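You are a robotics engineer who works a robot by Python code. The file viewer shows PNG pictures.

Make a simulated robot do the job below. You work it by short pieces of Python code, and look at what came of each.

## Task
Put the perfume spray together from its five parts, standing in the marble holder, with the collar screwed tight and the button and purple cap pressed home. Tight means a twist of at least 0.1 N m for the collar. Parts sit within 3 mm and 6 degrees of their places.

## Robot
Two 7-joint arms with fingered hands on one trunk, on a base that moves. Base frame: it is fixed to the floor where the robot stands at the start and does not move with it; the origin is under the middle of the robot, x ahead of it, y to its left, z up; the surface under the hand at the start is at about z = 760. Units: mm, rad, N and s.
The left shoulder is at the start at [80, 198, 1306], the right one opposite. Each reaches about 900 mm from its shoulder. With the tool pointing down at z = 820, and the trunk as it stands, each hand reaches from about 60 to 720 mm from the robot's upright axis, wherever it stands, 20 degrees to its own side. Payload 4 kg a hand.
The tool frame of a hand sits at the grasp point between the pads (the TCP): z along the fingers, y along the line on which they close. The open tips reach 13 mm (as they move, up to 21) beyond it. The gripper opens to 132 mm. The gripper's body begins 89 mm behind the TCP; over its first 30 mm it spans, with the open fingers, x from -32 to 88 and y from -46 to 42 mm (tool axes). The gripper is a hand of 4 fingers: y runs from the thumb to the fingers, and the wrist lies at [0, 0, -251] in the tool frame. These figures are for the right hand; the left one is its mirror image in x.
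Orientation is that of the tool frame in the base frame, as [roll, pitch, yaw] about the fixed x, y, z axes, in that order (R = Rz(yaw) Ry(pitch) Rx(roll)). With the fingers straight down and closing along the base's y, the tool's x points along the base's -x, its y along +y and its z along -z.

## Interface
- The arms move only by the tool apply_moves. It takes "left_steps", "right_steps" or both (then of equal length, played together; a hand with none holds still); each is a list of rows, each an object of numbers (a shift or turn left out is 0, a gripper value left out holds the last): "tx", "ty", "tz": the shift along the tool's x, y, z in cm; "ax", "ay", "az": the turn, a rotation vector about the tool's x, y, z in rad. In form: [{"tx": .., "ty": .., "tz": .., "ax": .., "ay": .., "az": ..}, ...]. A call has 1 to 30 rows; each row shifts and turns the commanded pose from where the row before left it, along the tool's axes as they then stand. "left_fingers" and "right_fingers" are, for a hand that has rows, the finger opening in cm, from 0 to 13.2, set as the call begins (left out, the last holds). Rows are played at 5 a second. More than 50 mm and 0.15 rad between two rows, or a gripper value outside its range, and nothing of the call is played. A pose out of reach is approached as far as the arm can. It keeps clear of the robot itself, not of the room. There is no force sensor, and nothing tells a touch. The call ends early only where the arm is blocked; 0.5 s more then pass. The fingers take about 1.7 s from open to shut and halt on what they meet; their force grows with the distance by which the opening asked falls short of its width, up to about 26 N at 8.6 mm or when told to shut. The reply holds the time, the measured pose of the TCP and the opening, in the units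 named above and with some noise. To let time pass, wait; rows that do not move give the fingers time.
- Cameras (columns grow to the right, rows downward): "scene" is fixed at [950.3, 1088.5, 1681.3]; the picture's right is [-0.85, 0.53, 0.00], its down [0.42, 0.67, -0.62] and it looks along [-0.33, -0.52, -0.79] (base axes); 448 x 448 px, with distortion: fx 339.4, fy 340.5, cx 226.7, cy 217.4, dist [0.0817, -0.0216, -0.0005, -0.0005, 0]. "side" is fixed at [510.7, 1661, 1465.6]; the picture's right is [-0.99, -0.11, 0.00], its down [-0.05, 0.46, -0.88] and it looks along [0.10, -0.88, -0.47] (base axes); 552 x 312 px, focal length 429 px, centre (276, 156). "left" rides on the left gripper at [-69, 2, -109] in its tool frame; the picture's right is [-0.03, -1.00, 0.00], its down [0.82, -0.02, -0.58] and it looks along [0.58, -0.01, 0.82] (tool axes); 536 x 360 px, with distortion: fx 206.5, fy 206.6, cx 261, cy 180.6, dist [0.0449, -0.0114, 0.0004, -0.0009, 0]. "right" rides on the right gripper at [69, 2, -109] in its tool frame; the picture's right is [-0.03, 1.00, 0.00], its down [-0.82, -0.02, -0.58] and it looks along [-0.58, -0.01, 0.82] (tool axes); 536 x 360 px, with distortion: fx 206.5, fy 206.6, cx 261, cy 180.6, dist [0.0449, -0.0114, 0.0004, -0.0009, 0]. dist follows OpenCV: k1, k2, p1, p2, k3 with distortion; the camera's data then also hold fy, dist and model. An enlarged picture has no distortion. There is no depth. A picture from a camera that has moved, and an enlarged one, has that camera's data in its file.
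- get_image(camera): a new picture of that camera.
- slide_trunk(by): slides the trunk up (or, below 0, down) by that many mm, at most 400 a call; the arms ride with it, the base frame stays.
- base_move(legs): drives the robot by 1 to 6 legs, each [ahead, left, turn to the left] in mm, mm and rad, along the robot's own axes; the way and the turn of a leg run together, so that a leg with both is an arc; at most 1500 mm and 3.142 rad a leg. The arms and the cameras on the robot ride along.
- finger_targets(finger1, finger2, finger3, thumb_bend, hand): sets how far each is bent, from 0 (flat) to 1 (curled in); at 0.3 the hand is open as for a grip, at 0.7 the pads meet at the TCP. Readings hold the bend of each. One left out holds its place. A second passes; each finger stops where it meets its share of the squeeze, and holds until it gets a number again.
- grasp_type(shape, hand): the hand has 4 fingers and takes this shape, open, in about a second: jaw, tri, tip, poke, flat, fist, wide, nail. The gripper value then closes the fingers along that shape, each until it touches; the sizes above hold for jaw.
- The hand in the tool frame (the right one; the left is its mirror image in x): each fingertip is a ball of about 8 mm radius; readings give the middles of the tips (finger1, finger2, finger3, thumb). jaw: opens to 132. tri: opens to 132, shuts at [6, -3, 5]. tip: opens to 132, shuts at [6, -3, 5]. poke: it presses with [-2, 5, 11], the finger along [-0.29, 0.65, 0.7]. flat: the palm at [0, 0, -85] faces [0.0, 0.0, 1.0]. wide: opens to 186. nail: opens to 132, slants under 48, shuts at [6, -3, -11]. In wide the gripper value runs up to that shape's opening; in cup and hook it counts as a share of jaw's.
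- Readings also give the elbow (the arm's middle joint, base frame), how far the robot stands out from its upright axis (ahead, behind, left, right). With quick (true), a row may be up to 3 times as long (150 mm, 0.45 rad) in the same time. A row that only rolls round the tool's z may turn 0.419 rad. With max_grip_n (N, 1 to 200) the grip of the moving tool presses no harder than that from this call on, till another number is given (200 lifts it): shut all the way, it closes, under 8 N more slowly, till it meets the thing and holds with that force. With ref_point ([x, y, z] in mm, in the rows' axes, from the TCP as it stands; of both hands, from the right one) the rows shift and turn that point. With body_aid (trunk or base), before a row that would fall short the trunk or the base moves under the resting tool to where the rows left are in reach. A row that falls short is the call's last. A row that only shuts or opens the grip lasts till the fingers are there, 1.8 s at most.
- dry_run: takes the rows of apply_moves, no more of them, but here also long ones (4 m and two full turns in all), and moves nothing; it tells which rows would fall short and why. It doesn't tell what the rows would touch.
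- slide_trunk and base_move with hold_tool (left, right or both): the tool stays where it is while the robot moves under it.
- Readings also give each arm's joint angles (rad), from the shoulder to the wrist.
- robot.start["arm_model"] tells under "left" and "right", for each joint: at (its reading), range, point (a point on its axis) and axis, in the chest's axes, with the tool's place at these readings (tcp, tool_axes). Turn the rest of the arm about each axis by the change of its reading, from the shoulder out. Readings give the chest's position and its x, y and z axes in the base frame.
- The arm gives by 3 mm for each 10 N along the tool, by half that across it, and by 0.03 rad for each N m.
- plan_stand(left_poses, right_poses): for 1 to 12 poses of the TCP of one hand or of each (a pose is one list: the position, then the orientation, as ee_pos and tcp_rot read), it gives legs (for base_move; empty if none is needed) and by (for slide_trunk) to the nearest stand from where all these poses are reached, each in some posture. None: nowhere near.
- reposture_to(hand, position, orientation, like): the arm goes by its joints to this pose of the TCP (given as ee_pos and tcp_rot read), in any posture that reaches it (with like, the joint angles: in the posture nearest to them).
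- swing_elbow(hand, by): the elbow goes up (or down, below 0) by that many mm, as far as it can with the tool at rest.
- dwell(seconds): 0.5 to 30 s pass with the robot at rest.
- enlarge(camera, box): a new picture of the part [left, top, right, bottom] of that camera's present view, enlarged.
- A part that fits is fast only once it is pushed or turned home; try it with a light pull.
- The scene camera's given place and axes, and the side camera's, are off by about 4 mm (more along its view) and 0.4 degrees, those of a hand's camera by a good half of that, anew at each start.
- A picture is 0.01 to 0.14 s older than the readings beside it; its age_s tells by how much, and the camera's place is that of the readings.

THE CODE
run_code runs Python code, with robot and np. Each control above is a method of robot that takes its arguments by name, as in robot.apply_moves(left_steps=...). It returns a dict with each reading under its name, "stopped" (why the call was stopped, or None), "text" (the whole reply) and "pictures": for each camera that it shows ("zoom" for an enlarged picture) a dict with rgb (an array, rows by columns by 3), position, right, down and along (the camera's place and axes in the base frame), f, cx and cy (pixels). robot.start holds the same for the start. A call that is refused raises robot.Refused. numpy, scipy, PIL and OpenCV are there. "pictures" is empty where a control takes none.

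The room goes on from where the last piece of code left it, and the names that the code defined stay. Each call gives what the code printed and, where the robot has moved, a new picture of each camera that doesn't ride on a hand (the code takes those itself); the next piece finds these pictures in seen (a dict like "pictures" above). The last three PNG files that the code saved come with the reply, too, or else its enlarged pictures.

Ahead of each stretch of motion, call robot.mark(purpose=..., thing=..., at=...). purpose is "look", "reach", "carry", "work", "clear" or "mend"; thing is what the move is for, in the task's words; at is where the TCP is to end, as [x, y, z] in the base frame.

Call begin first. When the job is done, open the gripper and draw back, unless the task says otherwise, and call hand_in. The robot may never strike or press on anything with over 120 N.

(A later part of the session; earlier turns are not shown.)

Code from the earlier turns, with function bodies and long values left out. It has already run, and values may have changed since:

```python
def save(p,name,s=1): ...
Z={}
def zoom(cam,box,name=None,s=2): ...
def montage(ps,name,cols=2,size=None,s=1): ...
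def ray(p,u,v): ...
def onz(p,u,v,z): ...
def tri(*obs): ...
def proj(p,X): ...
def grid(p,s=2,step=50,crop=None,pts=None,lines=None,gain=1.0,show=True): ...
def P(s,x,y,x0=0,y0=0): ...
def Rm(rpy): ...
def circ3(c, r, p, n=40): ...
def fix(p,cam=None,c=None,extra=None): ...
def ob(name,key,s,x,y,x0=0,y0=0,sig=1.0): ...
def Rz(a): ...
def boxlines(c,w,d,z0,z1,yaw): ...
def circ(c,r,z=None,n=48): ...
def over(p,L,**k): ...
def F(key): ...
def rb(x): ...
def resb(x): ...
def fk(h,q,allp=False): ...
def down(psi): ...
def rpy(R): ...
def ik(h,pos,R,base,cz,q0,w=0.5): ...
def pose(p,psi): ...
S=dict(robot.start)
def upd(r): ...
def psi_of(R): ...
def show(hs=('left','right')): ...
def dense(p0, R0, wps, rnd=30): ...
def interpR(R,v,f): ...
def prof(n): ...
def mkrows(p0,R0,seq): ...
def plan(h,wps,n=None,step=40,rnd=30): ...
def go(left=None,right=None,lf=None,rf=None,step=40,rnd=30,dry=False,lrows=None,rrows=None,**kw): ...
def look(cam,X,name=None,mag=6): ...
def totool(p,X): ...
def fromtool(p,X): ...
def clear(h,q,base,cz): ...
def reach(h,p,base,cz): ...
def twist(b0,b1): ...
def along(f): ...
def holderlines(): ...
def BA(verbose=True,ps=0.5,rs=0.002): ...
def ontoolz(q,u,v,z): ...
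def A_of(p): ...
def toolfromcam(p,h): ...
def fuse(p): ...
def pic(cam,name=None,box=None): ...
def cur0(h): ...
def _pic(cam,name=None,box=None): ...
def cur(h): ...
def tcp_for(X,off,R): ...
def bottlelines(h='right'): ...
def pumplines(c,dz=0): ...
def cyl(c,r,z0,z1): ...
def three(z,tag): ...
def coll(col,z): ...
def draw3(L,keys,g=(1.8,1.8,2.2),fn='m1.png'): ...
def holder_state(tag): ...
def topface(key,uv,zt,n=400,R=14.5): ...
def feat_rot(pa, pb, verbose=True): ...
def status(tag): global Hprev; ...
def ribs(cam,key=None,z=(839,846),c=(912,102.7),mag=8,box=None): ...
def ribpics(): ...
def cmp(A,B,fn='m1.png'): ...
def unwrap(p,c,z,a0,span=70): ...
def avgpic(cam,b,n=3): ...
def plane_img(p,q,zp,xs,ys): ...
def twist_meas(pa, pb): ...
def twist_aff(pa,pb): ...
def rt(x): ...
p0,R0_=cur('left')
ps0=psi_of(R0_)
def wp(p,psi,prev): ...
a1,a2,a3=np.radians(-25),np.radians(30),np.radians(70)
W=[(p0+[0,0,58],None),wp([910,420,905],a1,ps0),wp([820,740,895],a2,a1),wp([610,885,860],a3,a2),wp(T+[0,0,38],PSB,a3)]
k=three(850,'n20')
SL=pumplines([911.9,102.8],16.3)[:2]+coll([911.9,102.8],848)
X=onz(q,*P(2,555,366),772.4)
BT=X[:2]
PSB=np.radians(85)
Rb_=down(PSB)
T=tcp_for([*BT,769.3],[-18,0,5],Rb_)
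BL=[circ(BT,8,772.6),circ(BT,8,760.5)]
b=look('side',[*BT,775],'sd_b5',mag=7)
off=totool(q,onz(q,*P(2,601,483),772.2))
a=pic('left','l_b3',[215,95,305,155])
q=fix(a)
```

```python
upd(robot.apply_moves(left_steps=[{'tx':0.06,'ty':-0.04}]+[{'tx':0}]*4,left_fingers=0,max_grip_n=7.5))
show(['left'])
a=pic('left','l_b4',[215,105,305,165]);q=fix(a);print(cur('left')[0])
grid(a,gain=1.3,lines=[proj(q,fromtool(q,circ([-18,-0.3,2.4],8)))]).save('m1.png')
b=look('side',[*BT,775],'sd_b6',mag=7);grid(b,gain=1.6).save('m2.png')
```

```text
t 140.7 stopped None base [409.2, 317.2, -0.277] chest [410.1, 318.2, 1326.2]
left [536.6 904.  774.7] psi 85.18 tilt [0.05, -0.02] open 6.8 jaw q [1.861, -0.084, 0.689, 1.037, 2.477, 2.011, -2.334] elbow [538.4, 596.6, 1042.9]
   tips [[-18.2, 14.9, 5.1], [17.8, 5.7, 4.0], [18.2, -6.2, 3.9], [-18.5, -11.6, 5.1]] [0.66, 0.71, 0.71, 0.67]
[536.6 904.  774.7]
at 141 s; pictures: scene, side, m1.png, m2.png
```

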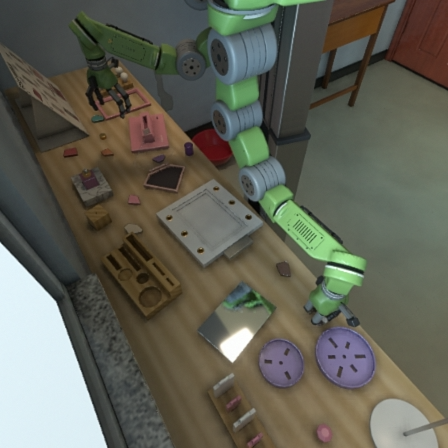

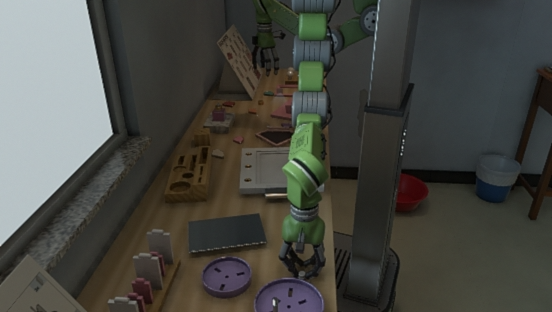

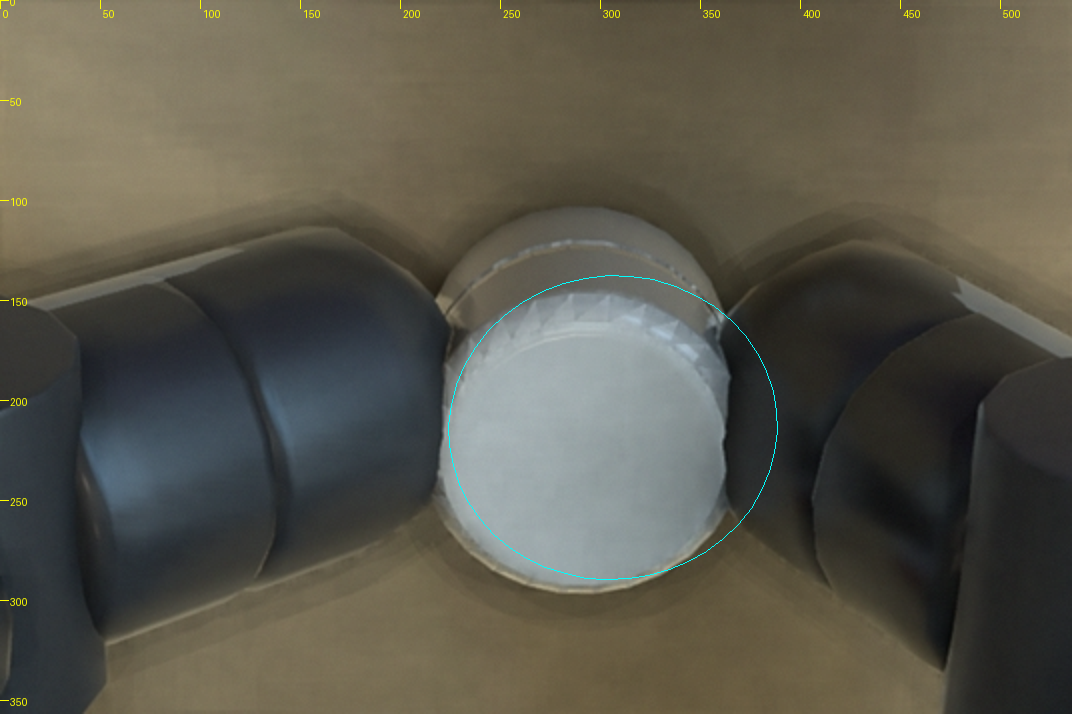

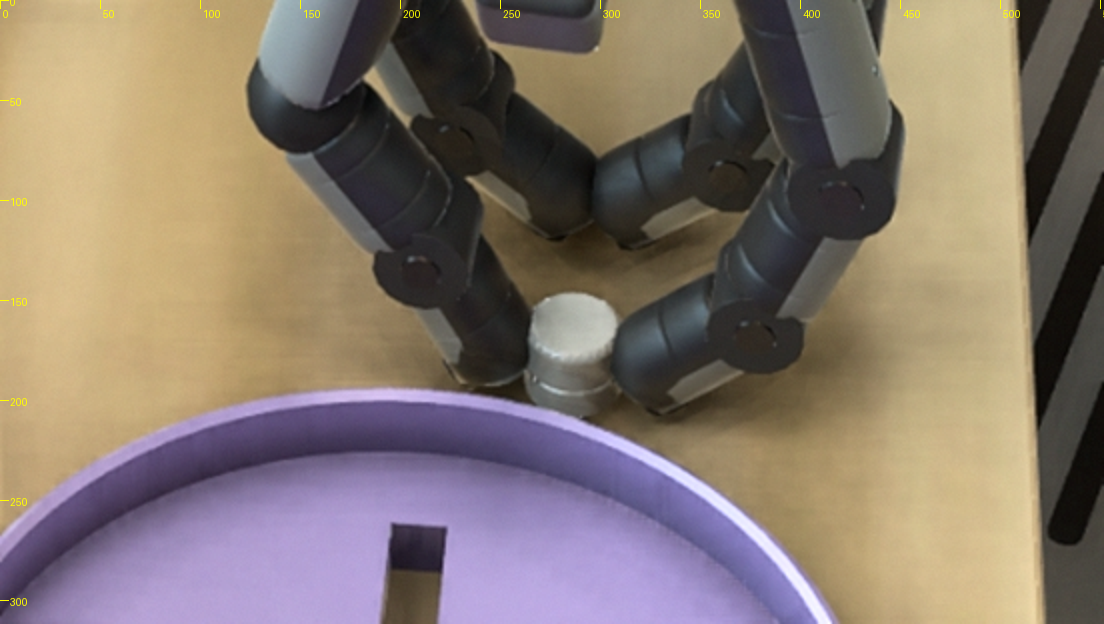

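```python
BOFF=totool(q,onz(q,*P(2,584,445),772.2));print(BOFF)
STEM=np.array([911.3,103.0,864.3]);PSP=np.radians(109);Rp=down(PSP)
T2=tcp_for(STEM+[0,0,7],[BOFF[0],BOFF[1],14.2],Rp);print(T2)
p0,R0_=cur('left')
a1,a2=np.radians(92),np.radians(100)
W=[(p0+[0,0,50],None),([620,880,865],None),wp([820,730,900],a1,psi_of(R0_)),wp([910,420,915],a2,a1),wp(T2+[0,25,28],PSP,a2),(T2,None)]
rows=plan('left',W,step=46,rnd=22)+[{'tx':0}]*2;print(len(rows))
print(robot.dry_run(left_steps=rows)['text'][:200])
robot.mark(purpose='carry',thing='button',at=(T2-[0,0,13]).tolist())
upd(robot.apply_moves(left_steps=rows))
show(['left']);print(cur('left')[0])
a=pic('left','l_b5',[215,85,305,165]);q=fix(a)
SL=pumplines(STEM[:2],16.3)[:2]+coll([911.7,102.9],848)
over(a,SL+[fromtool(q,circ(BOFF,8)),fromtool(q,circ(BOFF,8,14.2))],gain=1.3).save('m1.png')
k=three(866,'n21');t,R=cur('left');BW=[circ(BOFF,8)@R.T+t,circ(BOFF,8,14.2)@R.T+t]
draw3(SL[:2]+BW,k,fn='m2.png',g=(1.6,1.5,1.8))
```

```text
[-17.3   1.1   2.5]
[918.   87.  885.5]
27
every row is in reach
left fingertips at the last pose, as now bent (base frame): [[897.0, 99.0, 881.0], [917.0, 68.0, 882.0], [928.0, 72.0, 882.0], [922.0, 108.0, 881.0]]
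t 147.1 stopped None base [409.3, 317.2, -0.277] chest [411.5, 314.5, 1330.3]
left [916.6  86.7 885.8] psi 108.89 tilt [0.07, -0.05] open 6.7 jaw q [-0.536, 0.653, 0.08, 1.094, 2.3, 2.3, 0.304] elbow [703.8, 312.0, 1095.5]
   tips [[-17.7, 14.5, 3.9], [17.8, 5.7, 4.0], [18.2, -6.2, 3.9], [-18.5, -11.6, 5.1]] [0.67, 0.71, 0.71, 0.67]
[916.6  86.7 885.8]
at 147 s; pictures: scene, side, m1.png, m2.png
```

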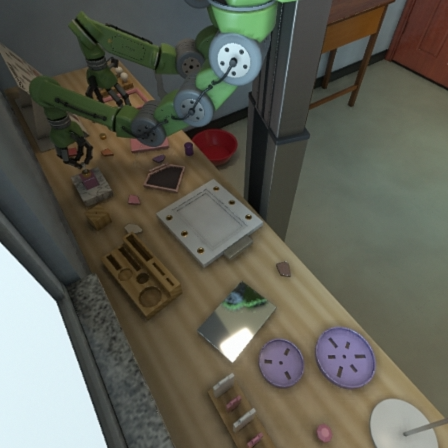

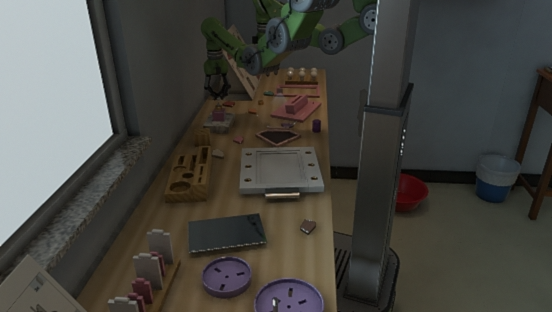

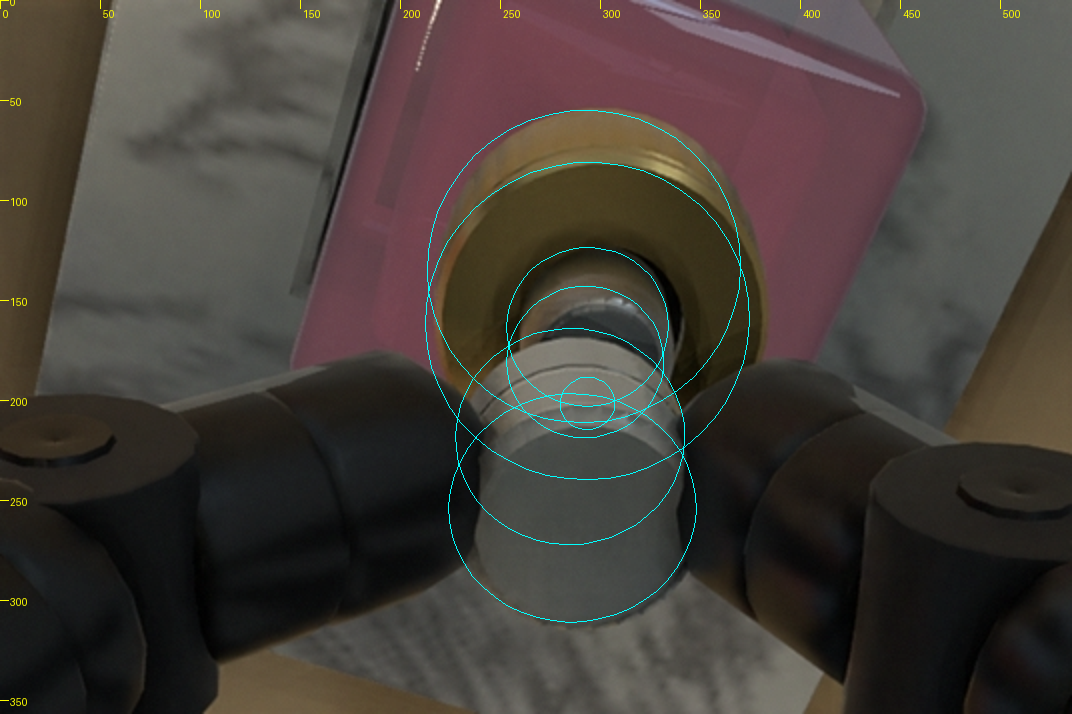

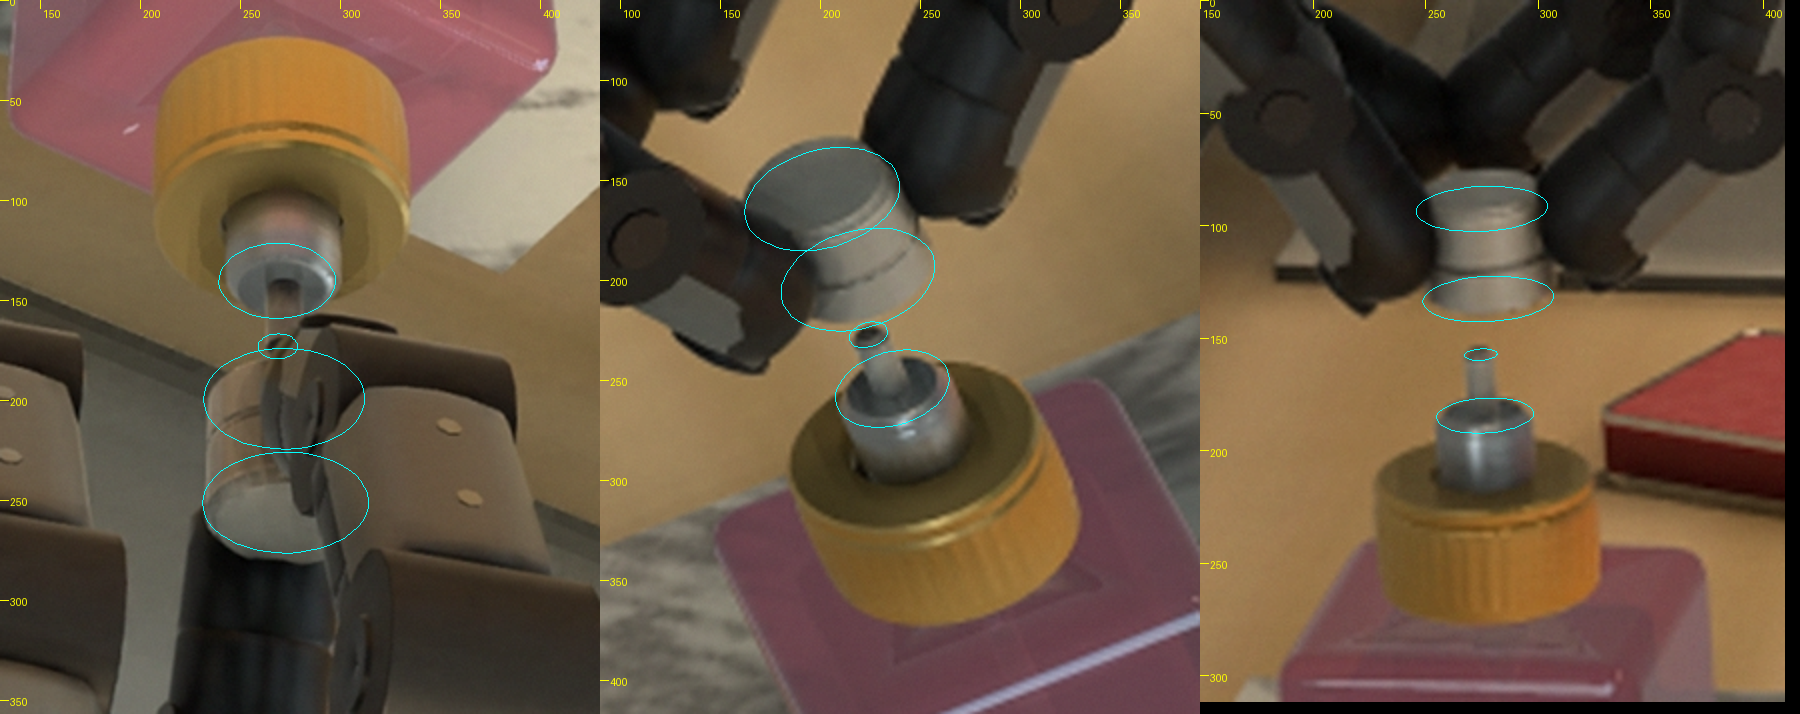

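```python
a=pic('left','l_b6',[215,105,305,165])
montage([grid(Z['l_b4'],gain=1.3,s=2.5,crop=(150,50,450,350)),grid(a,gain=1.9,s=2.5,crop=(150,50,450,350))],'m1.png')
for k in('l_b4',):
    q4=fix(Z[k]);zt=q4['tool'][0][2]
    print(zt,'bottom front',ontoolz(q4,*P(2,586,207),zt-760.5),'top far',ontoolz(q4,*P(2,584,594),zt-773),'top centre',ontoolz(q4,*P(2,584,461),zt-773.5))
```

```text
774.6903992985815 bottom front [-25.1   1.1  14.2] top far [-9.5  0.9  1.7] top centre [-17.1   1.1   1.2]
at 147 s; pictures: m1.png
```

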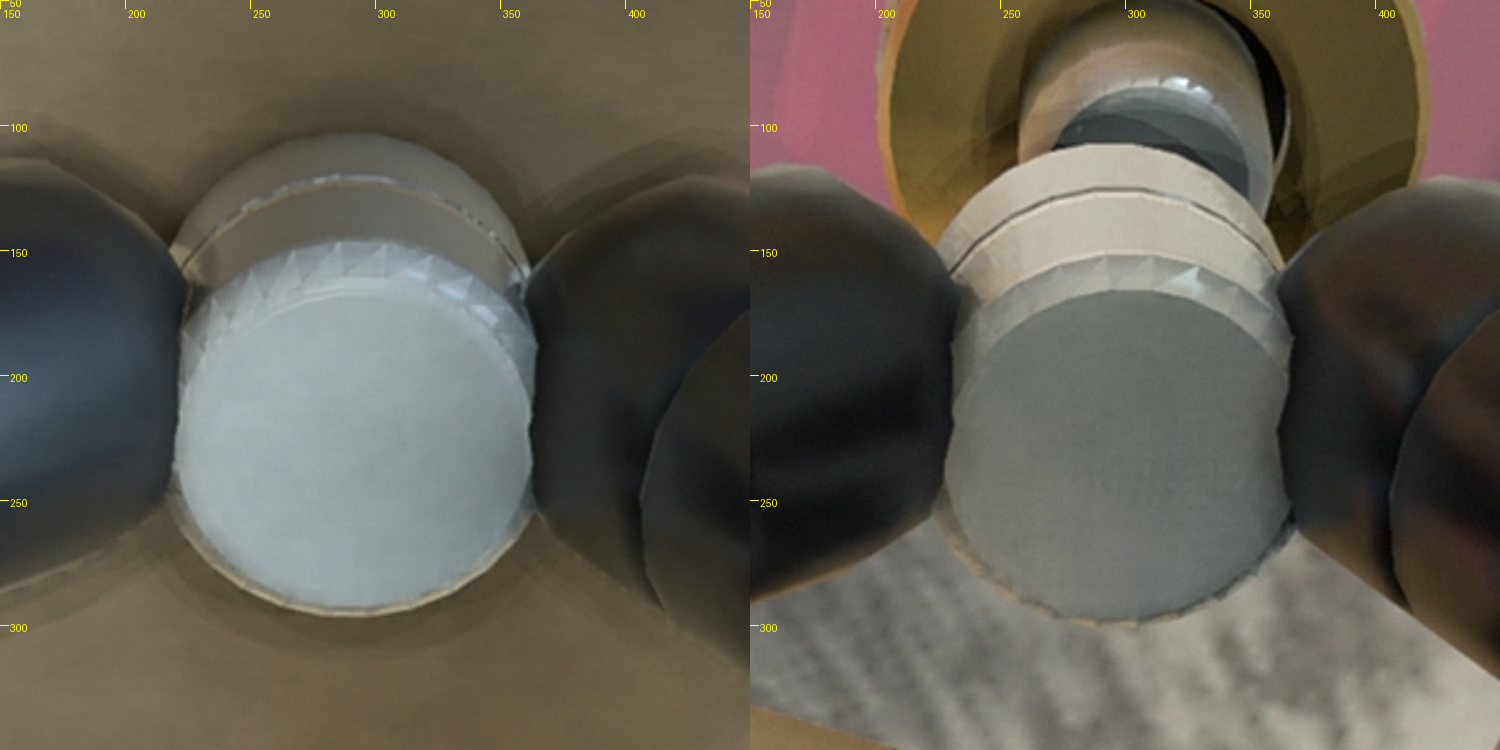

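```python
p0,R0_=cur('left')
rows=plan('left',[(p0+[1.76,0.93,-2],None),(p0+[1.76,0.93,-6.3],None)],step=3,rnd=1)+[{'tx':0}]
upd(robot.apply_moves(left_steps=rows))
show(['left']);print(cur('left')[0])
k=three(866,'n22')
draw3(SL[:2]+[circ(STEM,8,879),circ(STEM,8,866)],k,fn='m2.png',g=(1.6,1.5,1.8))
a=pic('left','l_b7',[215,95,305,155]);q=fix(a)
over(a,SL+[circ(STEM,8,866)],gain=1.7).save('m1.png')
```

```text
t 148.2 stopped None base [409.2, 317.2, -0.277] chest [411.6, 314.3, 1330.3]
left [918.9  86.8 880.4] psi 108.90 tilt [0.09, -0.05] open 6.7 jaw q [-0.531, 0.658, 0.066, 1.084, 2.32, 2.271, 0.319] elbow [709.4, 309.2, 1096.5]
   tips [[-17.7, 14.5, 3.9], [17.8, 5.7, 4.0], [18.2, -6.2, 3.9], [-18.5, -11.6, 5.1]] [0.67, 0.71, 0.71, 0.67]
[918.9  86.8 880.4]
at 148 s; pictures: scene, side, m2.png, m1.png
```

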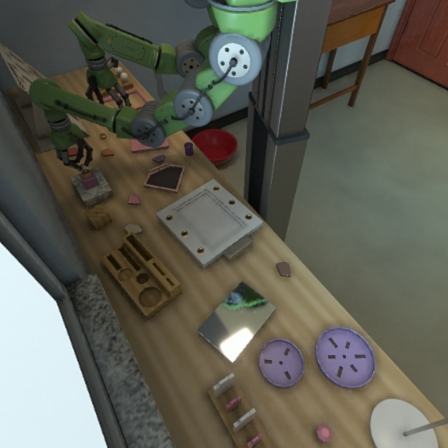

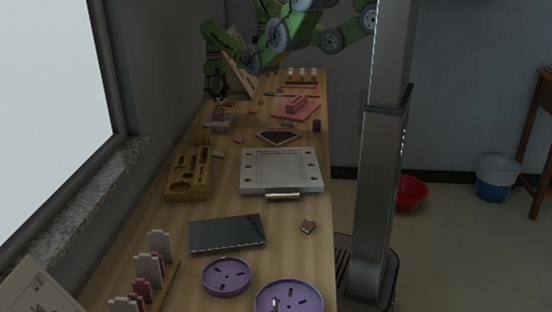

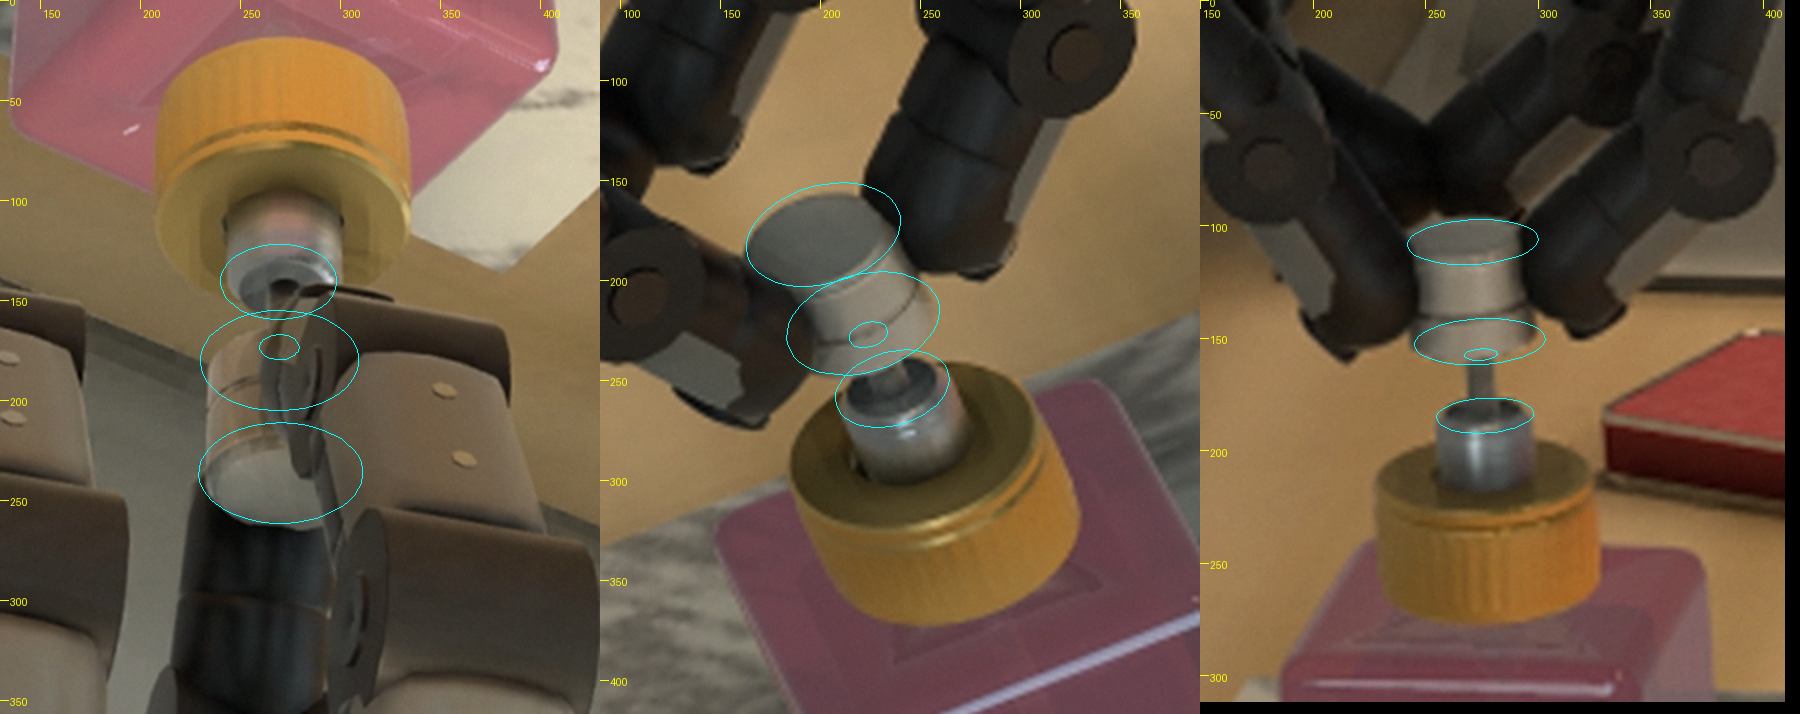

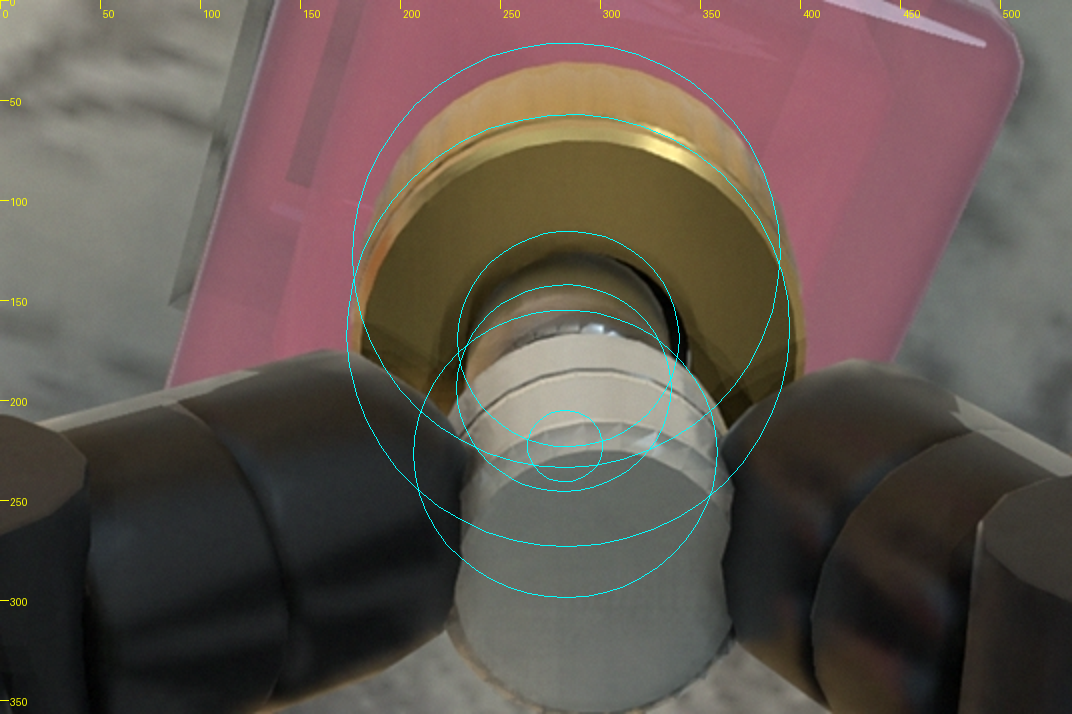

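```python
p0,R0_=cur('left')
rows=mkrows(p0,R0_,[(p0+d,R0_) for d in ([-0.5,-0.4,-0.3],[-0.5,-0.4,-1.8],[-0.5,-0.4,-3.4],[-0.5,-0.4,-5.0])])
upd(robot.apply_moves(left_steps=rows))
show(['left']);print(cur('left')[0])
k=three(866,'n23')
draw3(SL[1:2]+[circ(STEM,8,874),circ(STEM,8,861)],k,fn='m2.png',g=(1.6,1.5,1.8))
a=pic('left','l_b8',[215,105,305,165])
montage([grid(Z['l_b6'],gain=1.9,s=2.5,crop=(150,50,450,350)),grid(a,gain=1.9,s=2.5,crop=(150,50,450,350))],'m1.png')
```

```text
t 149.3 stopped None base [409.2, 317.2, -0.277] chest [411.5, 314.3, 1330.3]
left [919.1  87.  874.6] psi 108.89 tilt [0.02, 0.03] open 6.7 jaw q [-0.532, 0.663, 0.056, 1.075, 2.335, 2.246, 0.335] elbow [709.4, 309.2, 1096.5]
   tips [[-17.7, 14.5, 3.9], [17.8, 5.7, 4.0], [18.2, -6.2, 3.9], [-18.5, -11.6, 5.1]] [0.67, 0.71, 0.71, 0.67]
[919.1  87.  874.6]
at 149 s; pictures: scene, side, m2.png, m1.png
```

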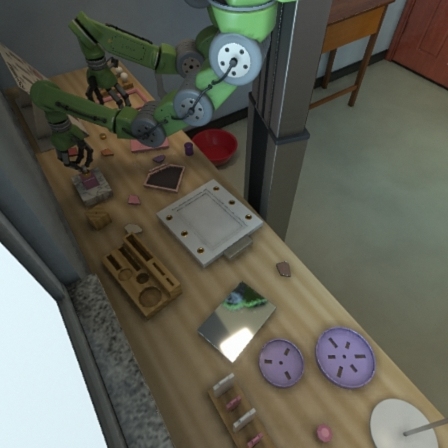

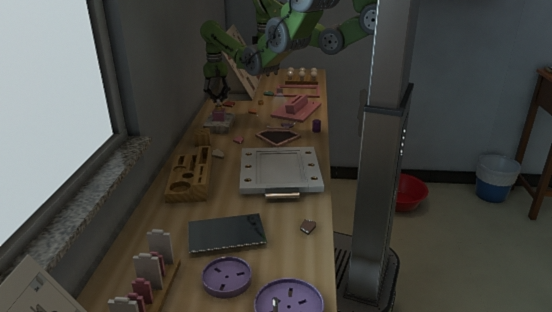

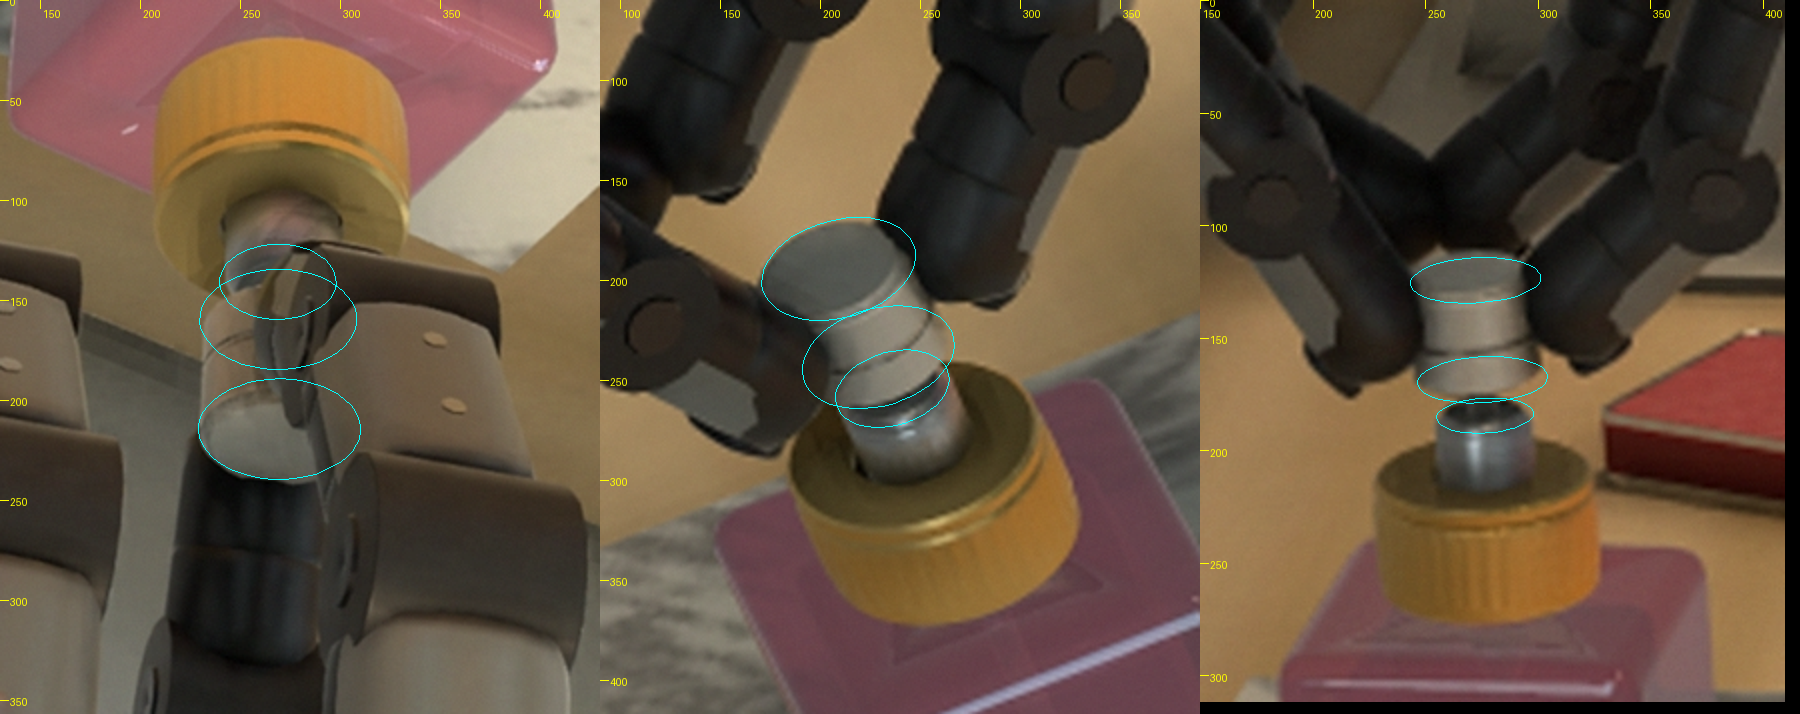

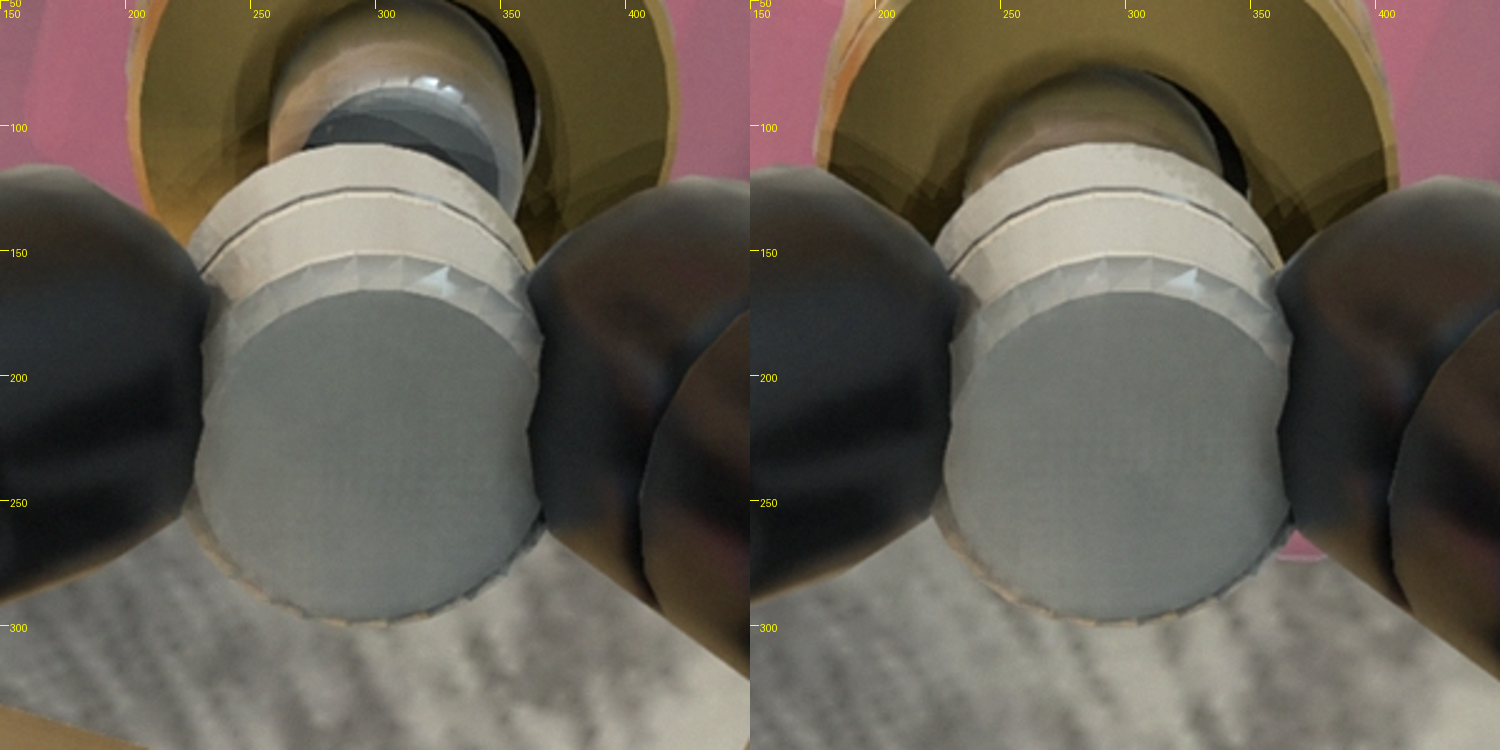

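```python
import inspect
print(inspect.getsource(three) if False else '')
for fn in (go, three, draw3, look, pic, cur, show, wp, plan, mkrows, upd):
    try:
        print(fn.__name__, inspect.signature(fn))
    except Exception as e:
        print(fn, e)
show()
print(S.keys())
```

```text
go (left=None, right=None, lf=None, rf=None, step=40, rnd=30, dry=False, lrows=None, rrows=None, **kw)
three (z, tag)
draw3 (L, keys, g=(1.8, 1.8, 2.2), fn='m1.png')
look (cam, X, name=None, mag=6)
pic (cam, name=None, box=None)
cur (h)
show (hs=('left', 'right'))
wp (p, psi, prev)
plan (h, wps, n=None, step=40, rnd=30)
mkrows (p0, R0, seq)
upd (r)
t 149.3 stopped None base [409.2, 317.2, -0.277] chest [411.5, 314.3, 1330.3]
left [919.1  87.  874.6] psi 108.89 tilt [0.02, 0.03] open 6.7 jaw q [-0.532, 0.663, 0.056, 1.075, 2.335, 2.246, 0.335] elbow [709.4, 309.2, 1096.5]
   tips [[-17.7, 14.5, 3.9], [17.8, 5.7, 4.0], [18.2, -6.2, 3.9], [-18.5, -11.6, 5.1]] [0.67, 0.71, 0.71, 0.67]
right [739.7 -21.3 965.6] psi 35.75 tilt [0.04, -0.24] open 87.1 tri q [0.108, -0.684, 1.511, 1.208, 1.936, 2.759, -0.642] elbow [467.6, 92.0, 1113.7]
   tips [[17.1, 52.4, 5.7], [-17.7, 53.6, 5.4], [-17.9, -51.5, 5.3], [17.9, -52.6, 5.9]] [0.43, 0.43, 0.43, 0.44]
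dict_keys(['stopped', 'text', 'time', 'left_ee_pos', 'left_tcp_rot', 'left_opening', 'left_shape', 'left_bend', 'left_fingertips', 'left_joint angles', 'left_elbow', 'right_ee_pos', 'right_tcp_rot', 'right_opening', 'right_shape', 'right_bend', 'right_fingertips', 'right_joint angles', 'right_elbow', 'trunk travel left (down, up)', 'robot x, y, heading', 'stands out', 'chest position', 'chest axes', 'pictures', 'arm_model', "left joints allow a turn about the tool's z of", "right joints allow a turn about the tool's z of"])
at 149 s; pictures: none, as the robot has not moved
```

```python
ks=three(866,'b10')
print(ks)
L=[circ(STEM,8,874.3),circ(STEM,8,861.3),circ(STEM,13.5,848)]
try:
    draw3([],ks,fn='m1.png')
except Exception as e:
    print('err',e)
p=look('left',[911.3,103,868],'lz.png',mag=4)
```

```text
('r_b10', 'sc_b10', 'sd_b10')
at 149 s; pictures: m1.png
```

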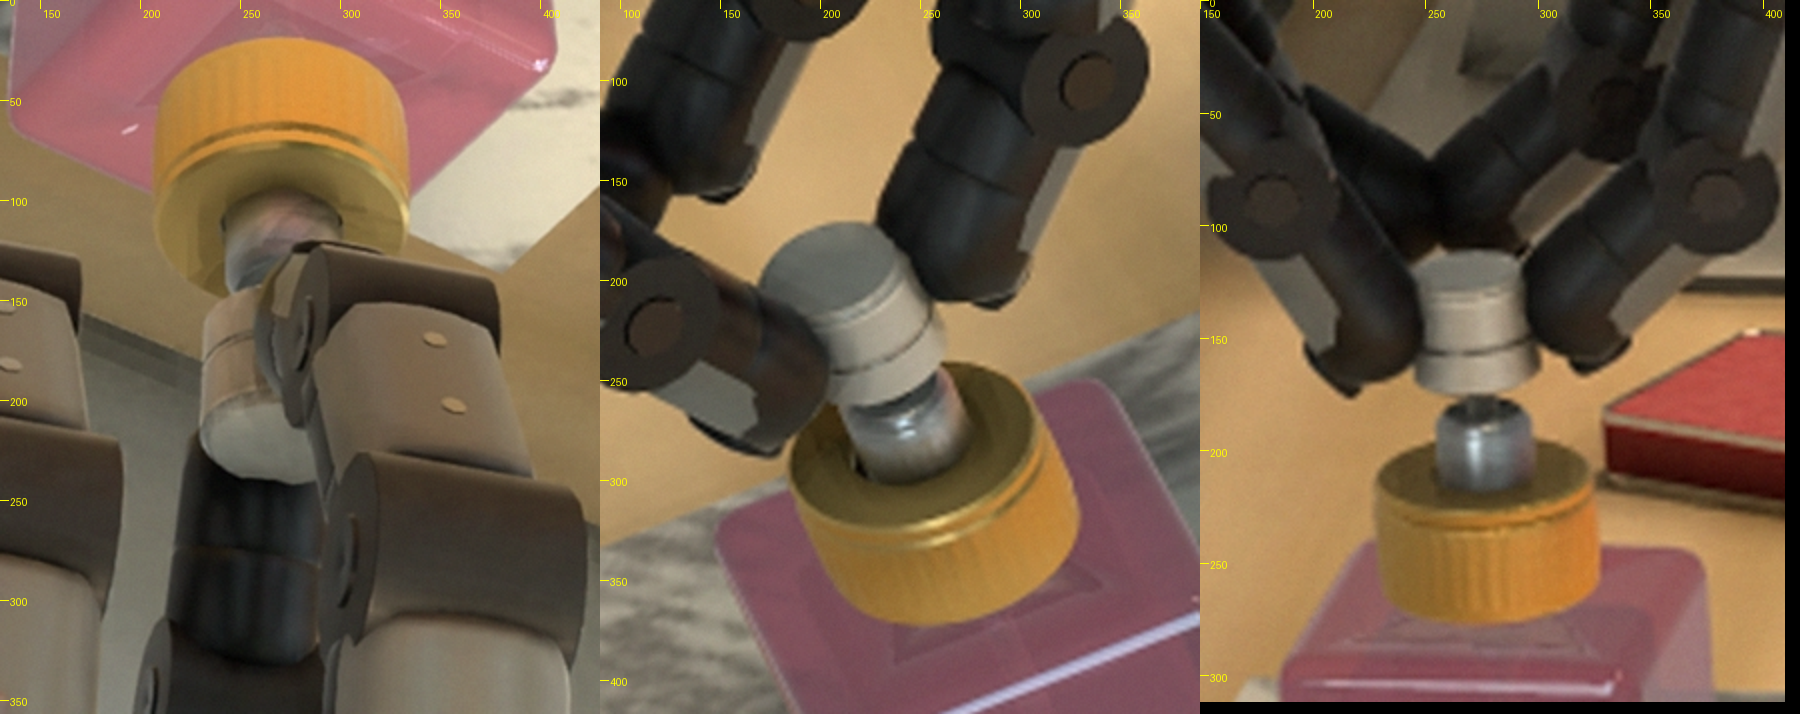

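```python
robot.mark(purpose="work",thing="button",at=[919.1,87.0,869.6])
r=robot.apply_moves(left_steps=[{"tz":0.1},{"tz":0.15},{"tz":0.15},{"tz":0.1}],left_fingers=0,max_grip_n=14)
upd(r); show(['left'])
ks=three(866,'b11')
draw3([],ks,fn='m1.png')
```

```text
t 150.3 stopped None base [409.2, 317.2, -0.277] chest [409.9, 315.7, 1330.4]
left [918.9  87.6 872.2] psi 108.86 tilt [0.18, -0.01] open 6.2 jaw q [-0.532, 0.667, 0.049, 1.066, 2.347, 2.225, 0.349] elbow [709.4, 309.2, 1096.5]
   tips [[-17.7, 14.5, 3.9], [17.7, 5.3, 3.5], [17.8, -5.2, 4.1], [-18.2, -10.1, 4.6]] [0.67, 0.71, 0.71, 0.68]
at 150 s; pictures: scene, side, m1.png
```

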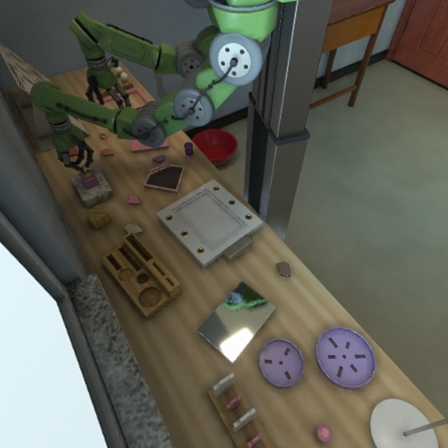

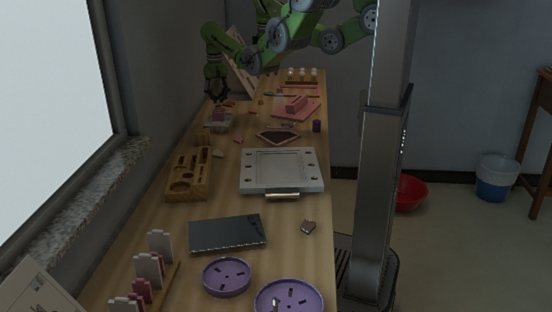

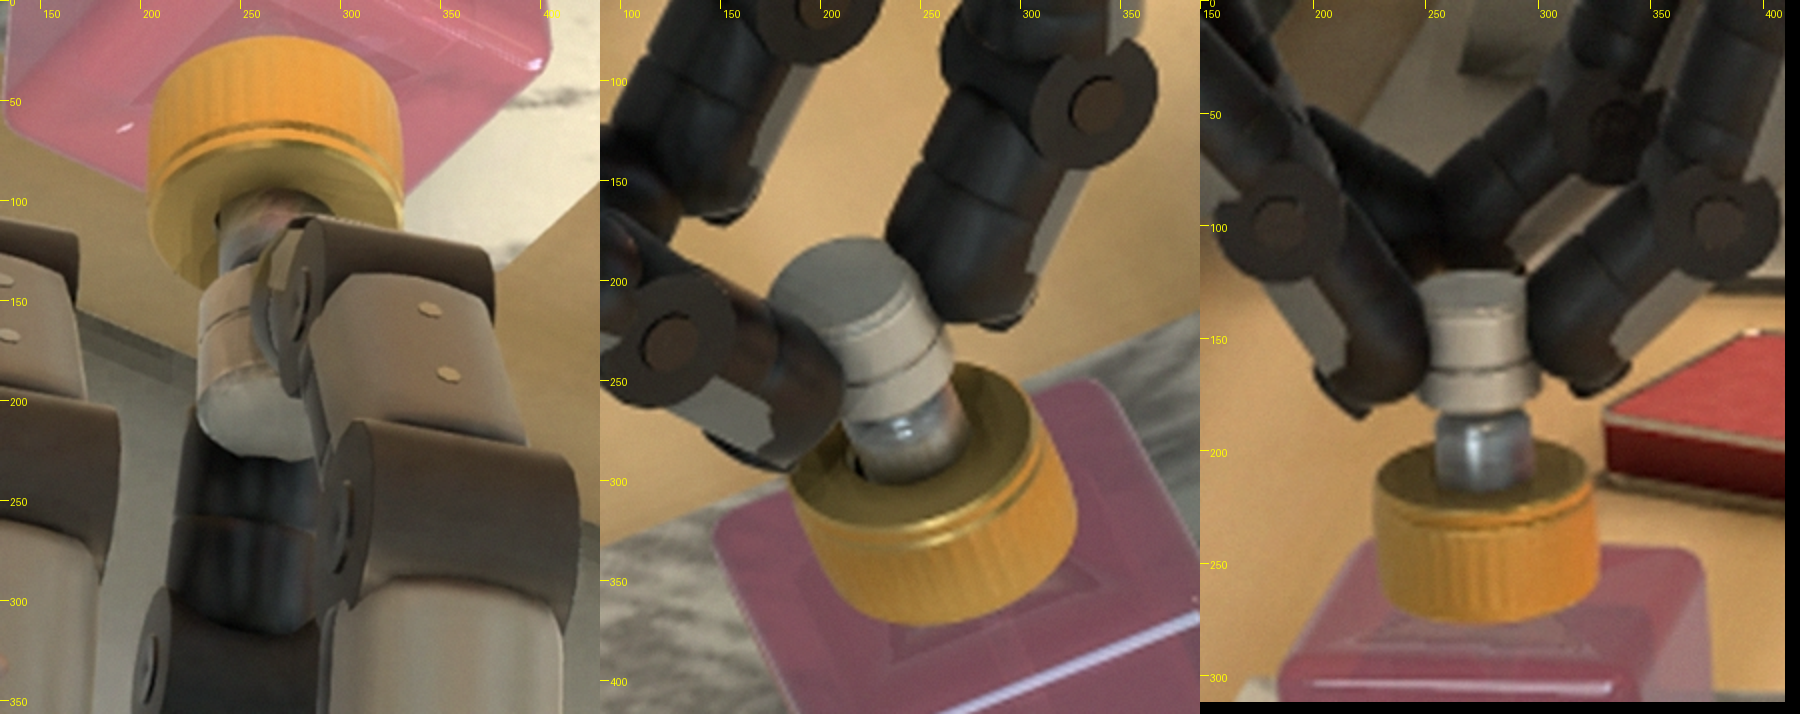

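```python
L=[circ(STEM,8,858.8),circ(STEM,13.5,848),circ(STEM,6,856.3),circ(STEM,7.5,871.8)]
draw3(L,ks,fn='m1.png')
print(cur('left'))
```

```text
(array([918.9,  87.6, 872.2]), array([[ 0.3, -0.9,  0. ],
       [-0.9, -0.3, -0. ],
       [ 0. , -0. , -1. ]]))
at 150 s; pictures: m1.png
```

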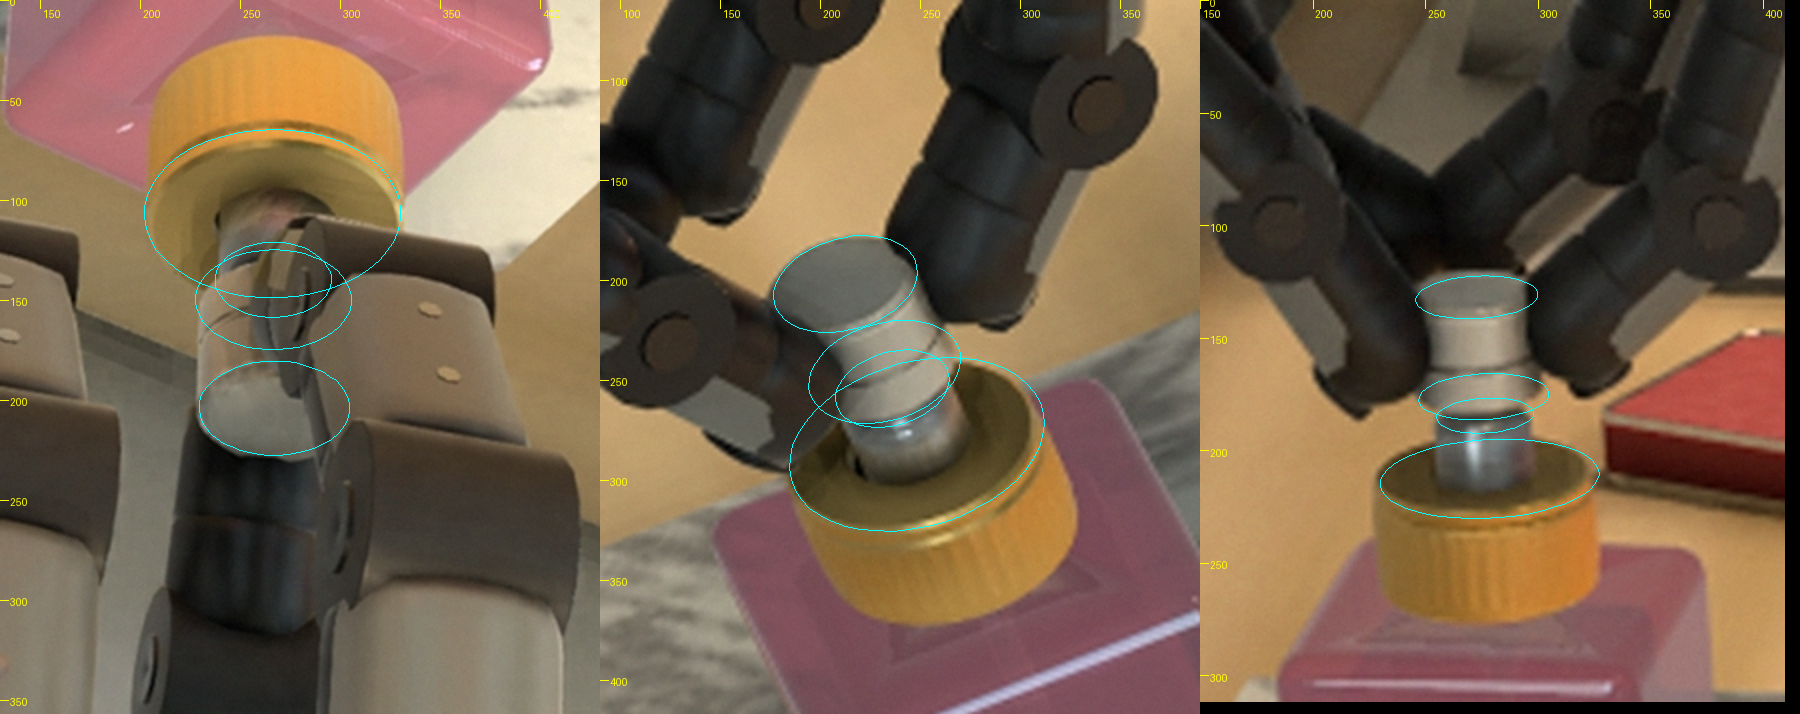

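```python
robot.mark(purpose="work",thing="button",at=[919.1,87.0,866])
r=robot.apply_moves(left_steps=[{"tz":0.05},{"tz":0.1},{"tz":0.15},{"tz":0.1},{"tz":0.0}],left_fingers=0,max_grip_n=24)
upd(r); show(['left'])
ks=three(866,'b12')
draw3(L,ks,fn='m1.png')
```

```text
t 151.3 stopped None base [409.2, 317.2, -0.277] chest [410.8, 317.6, 1331.5]
left [919.   86.7 870.9] psi 109.01 tilt [0.18, 0.12] open 6.5 jaw q [-0.532, 0.672, 0.044, 1.061, 2.353, 2.217, 0.354] elbow [706.6, 312.1, 1095.5]
   tips [[-17.7, 14.5, 3.9], [17.7, 5.3, 3.5], [17.8, -5.2, 4.1], [-18.5, -10.6, 4.0]] [0.67, 0.72, 0.72, 0.68]
at 151 s; pictures: scene, side, m1.png
```

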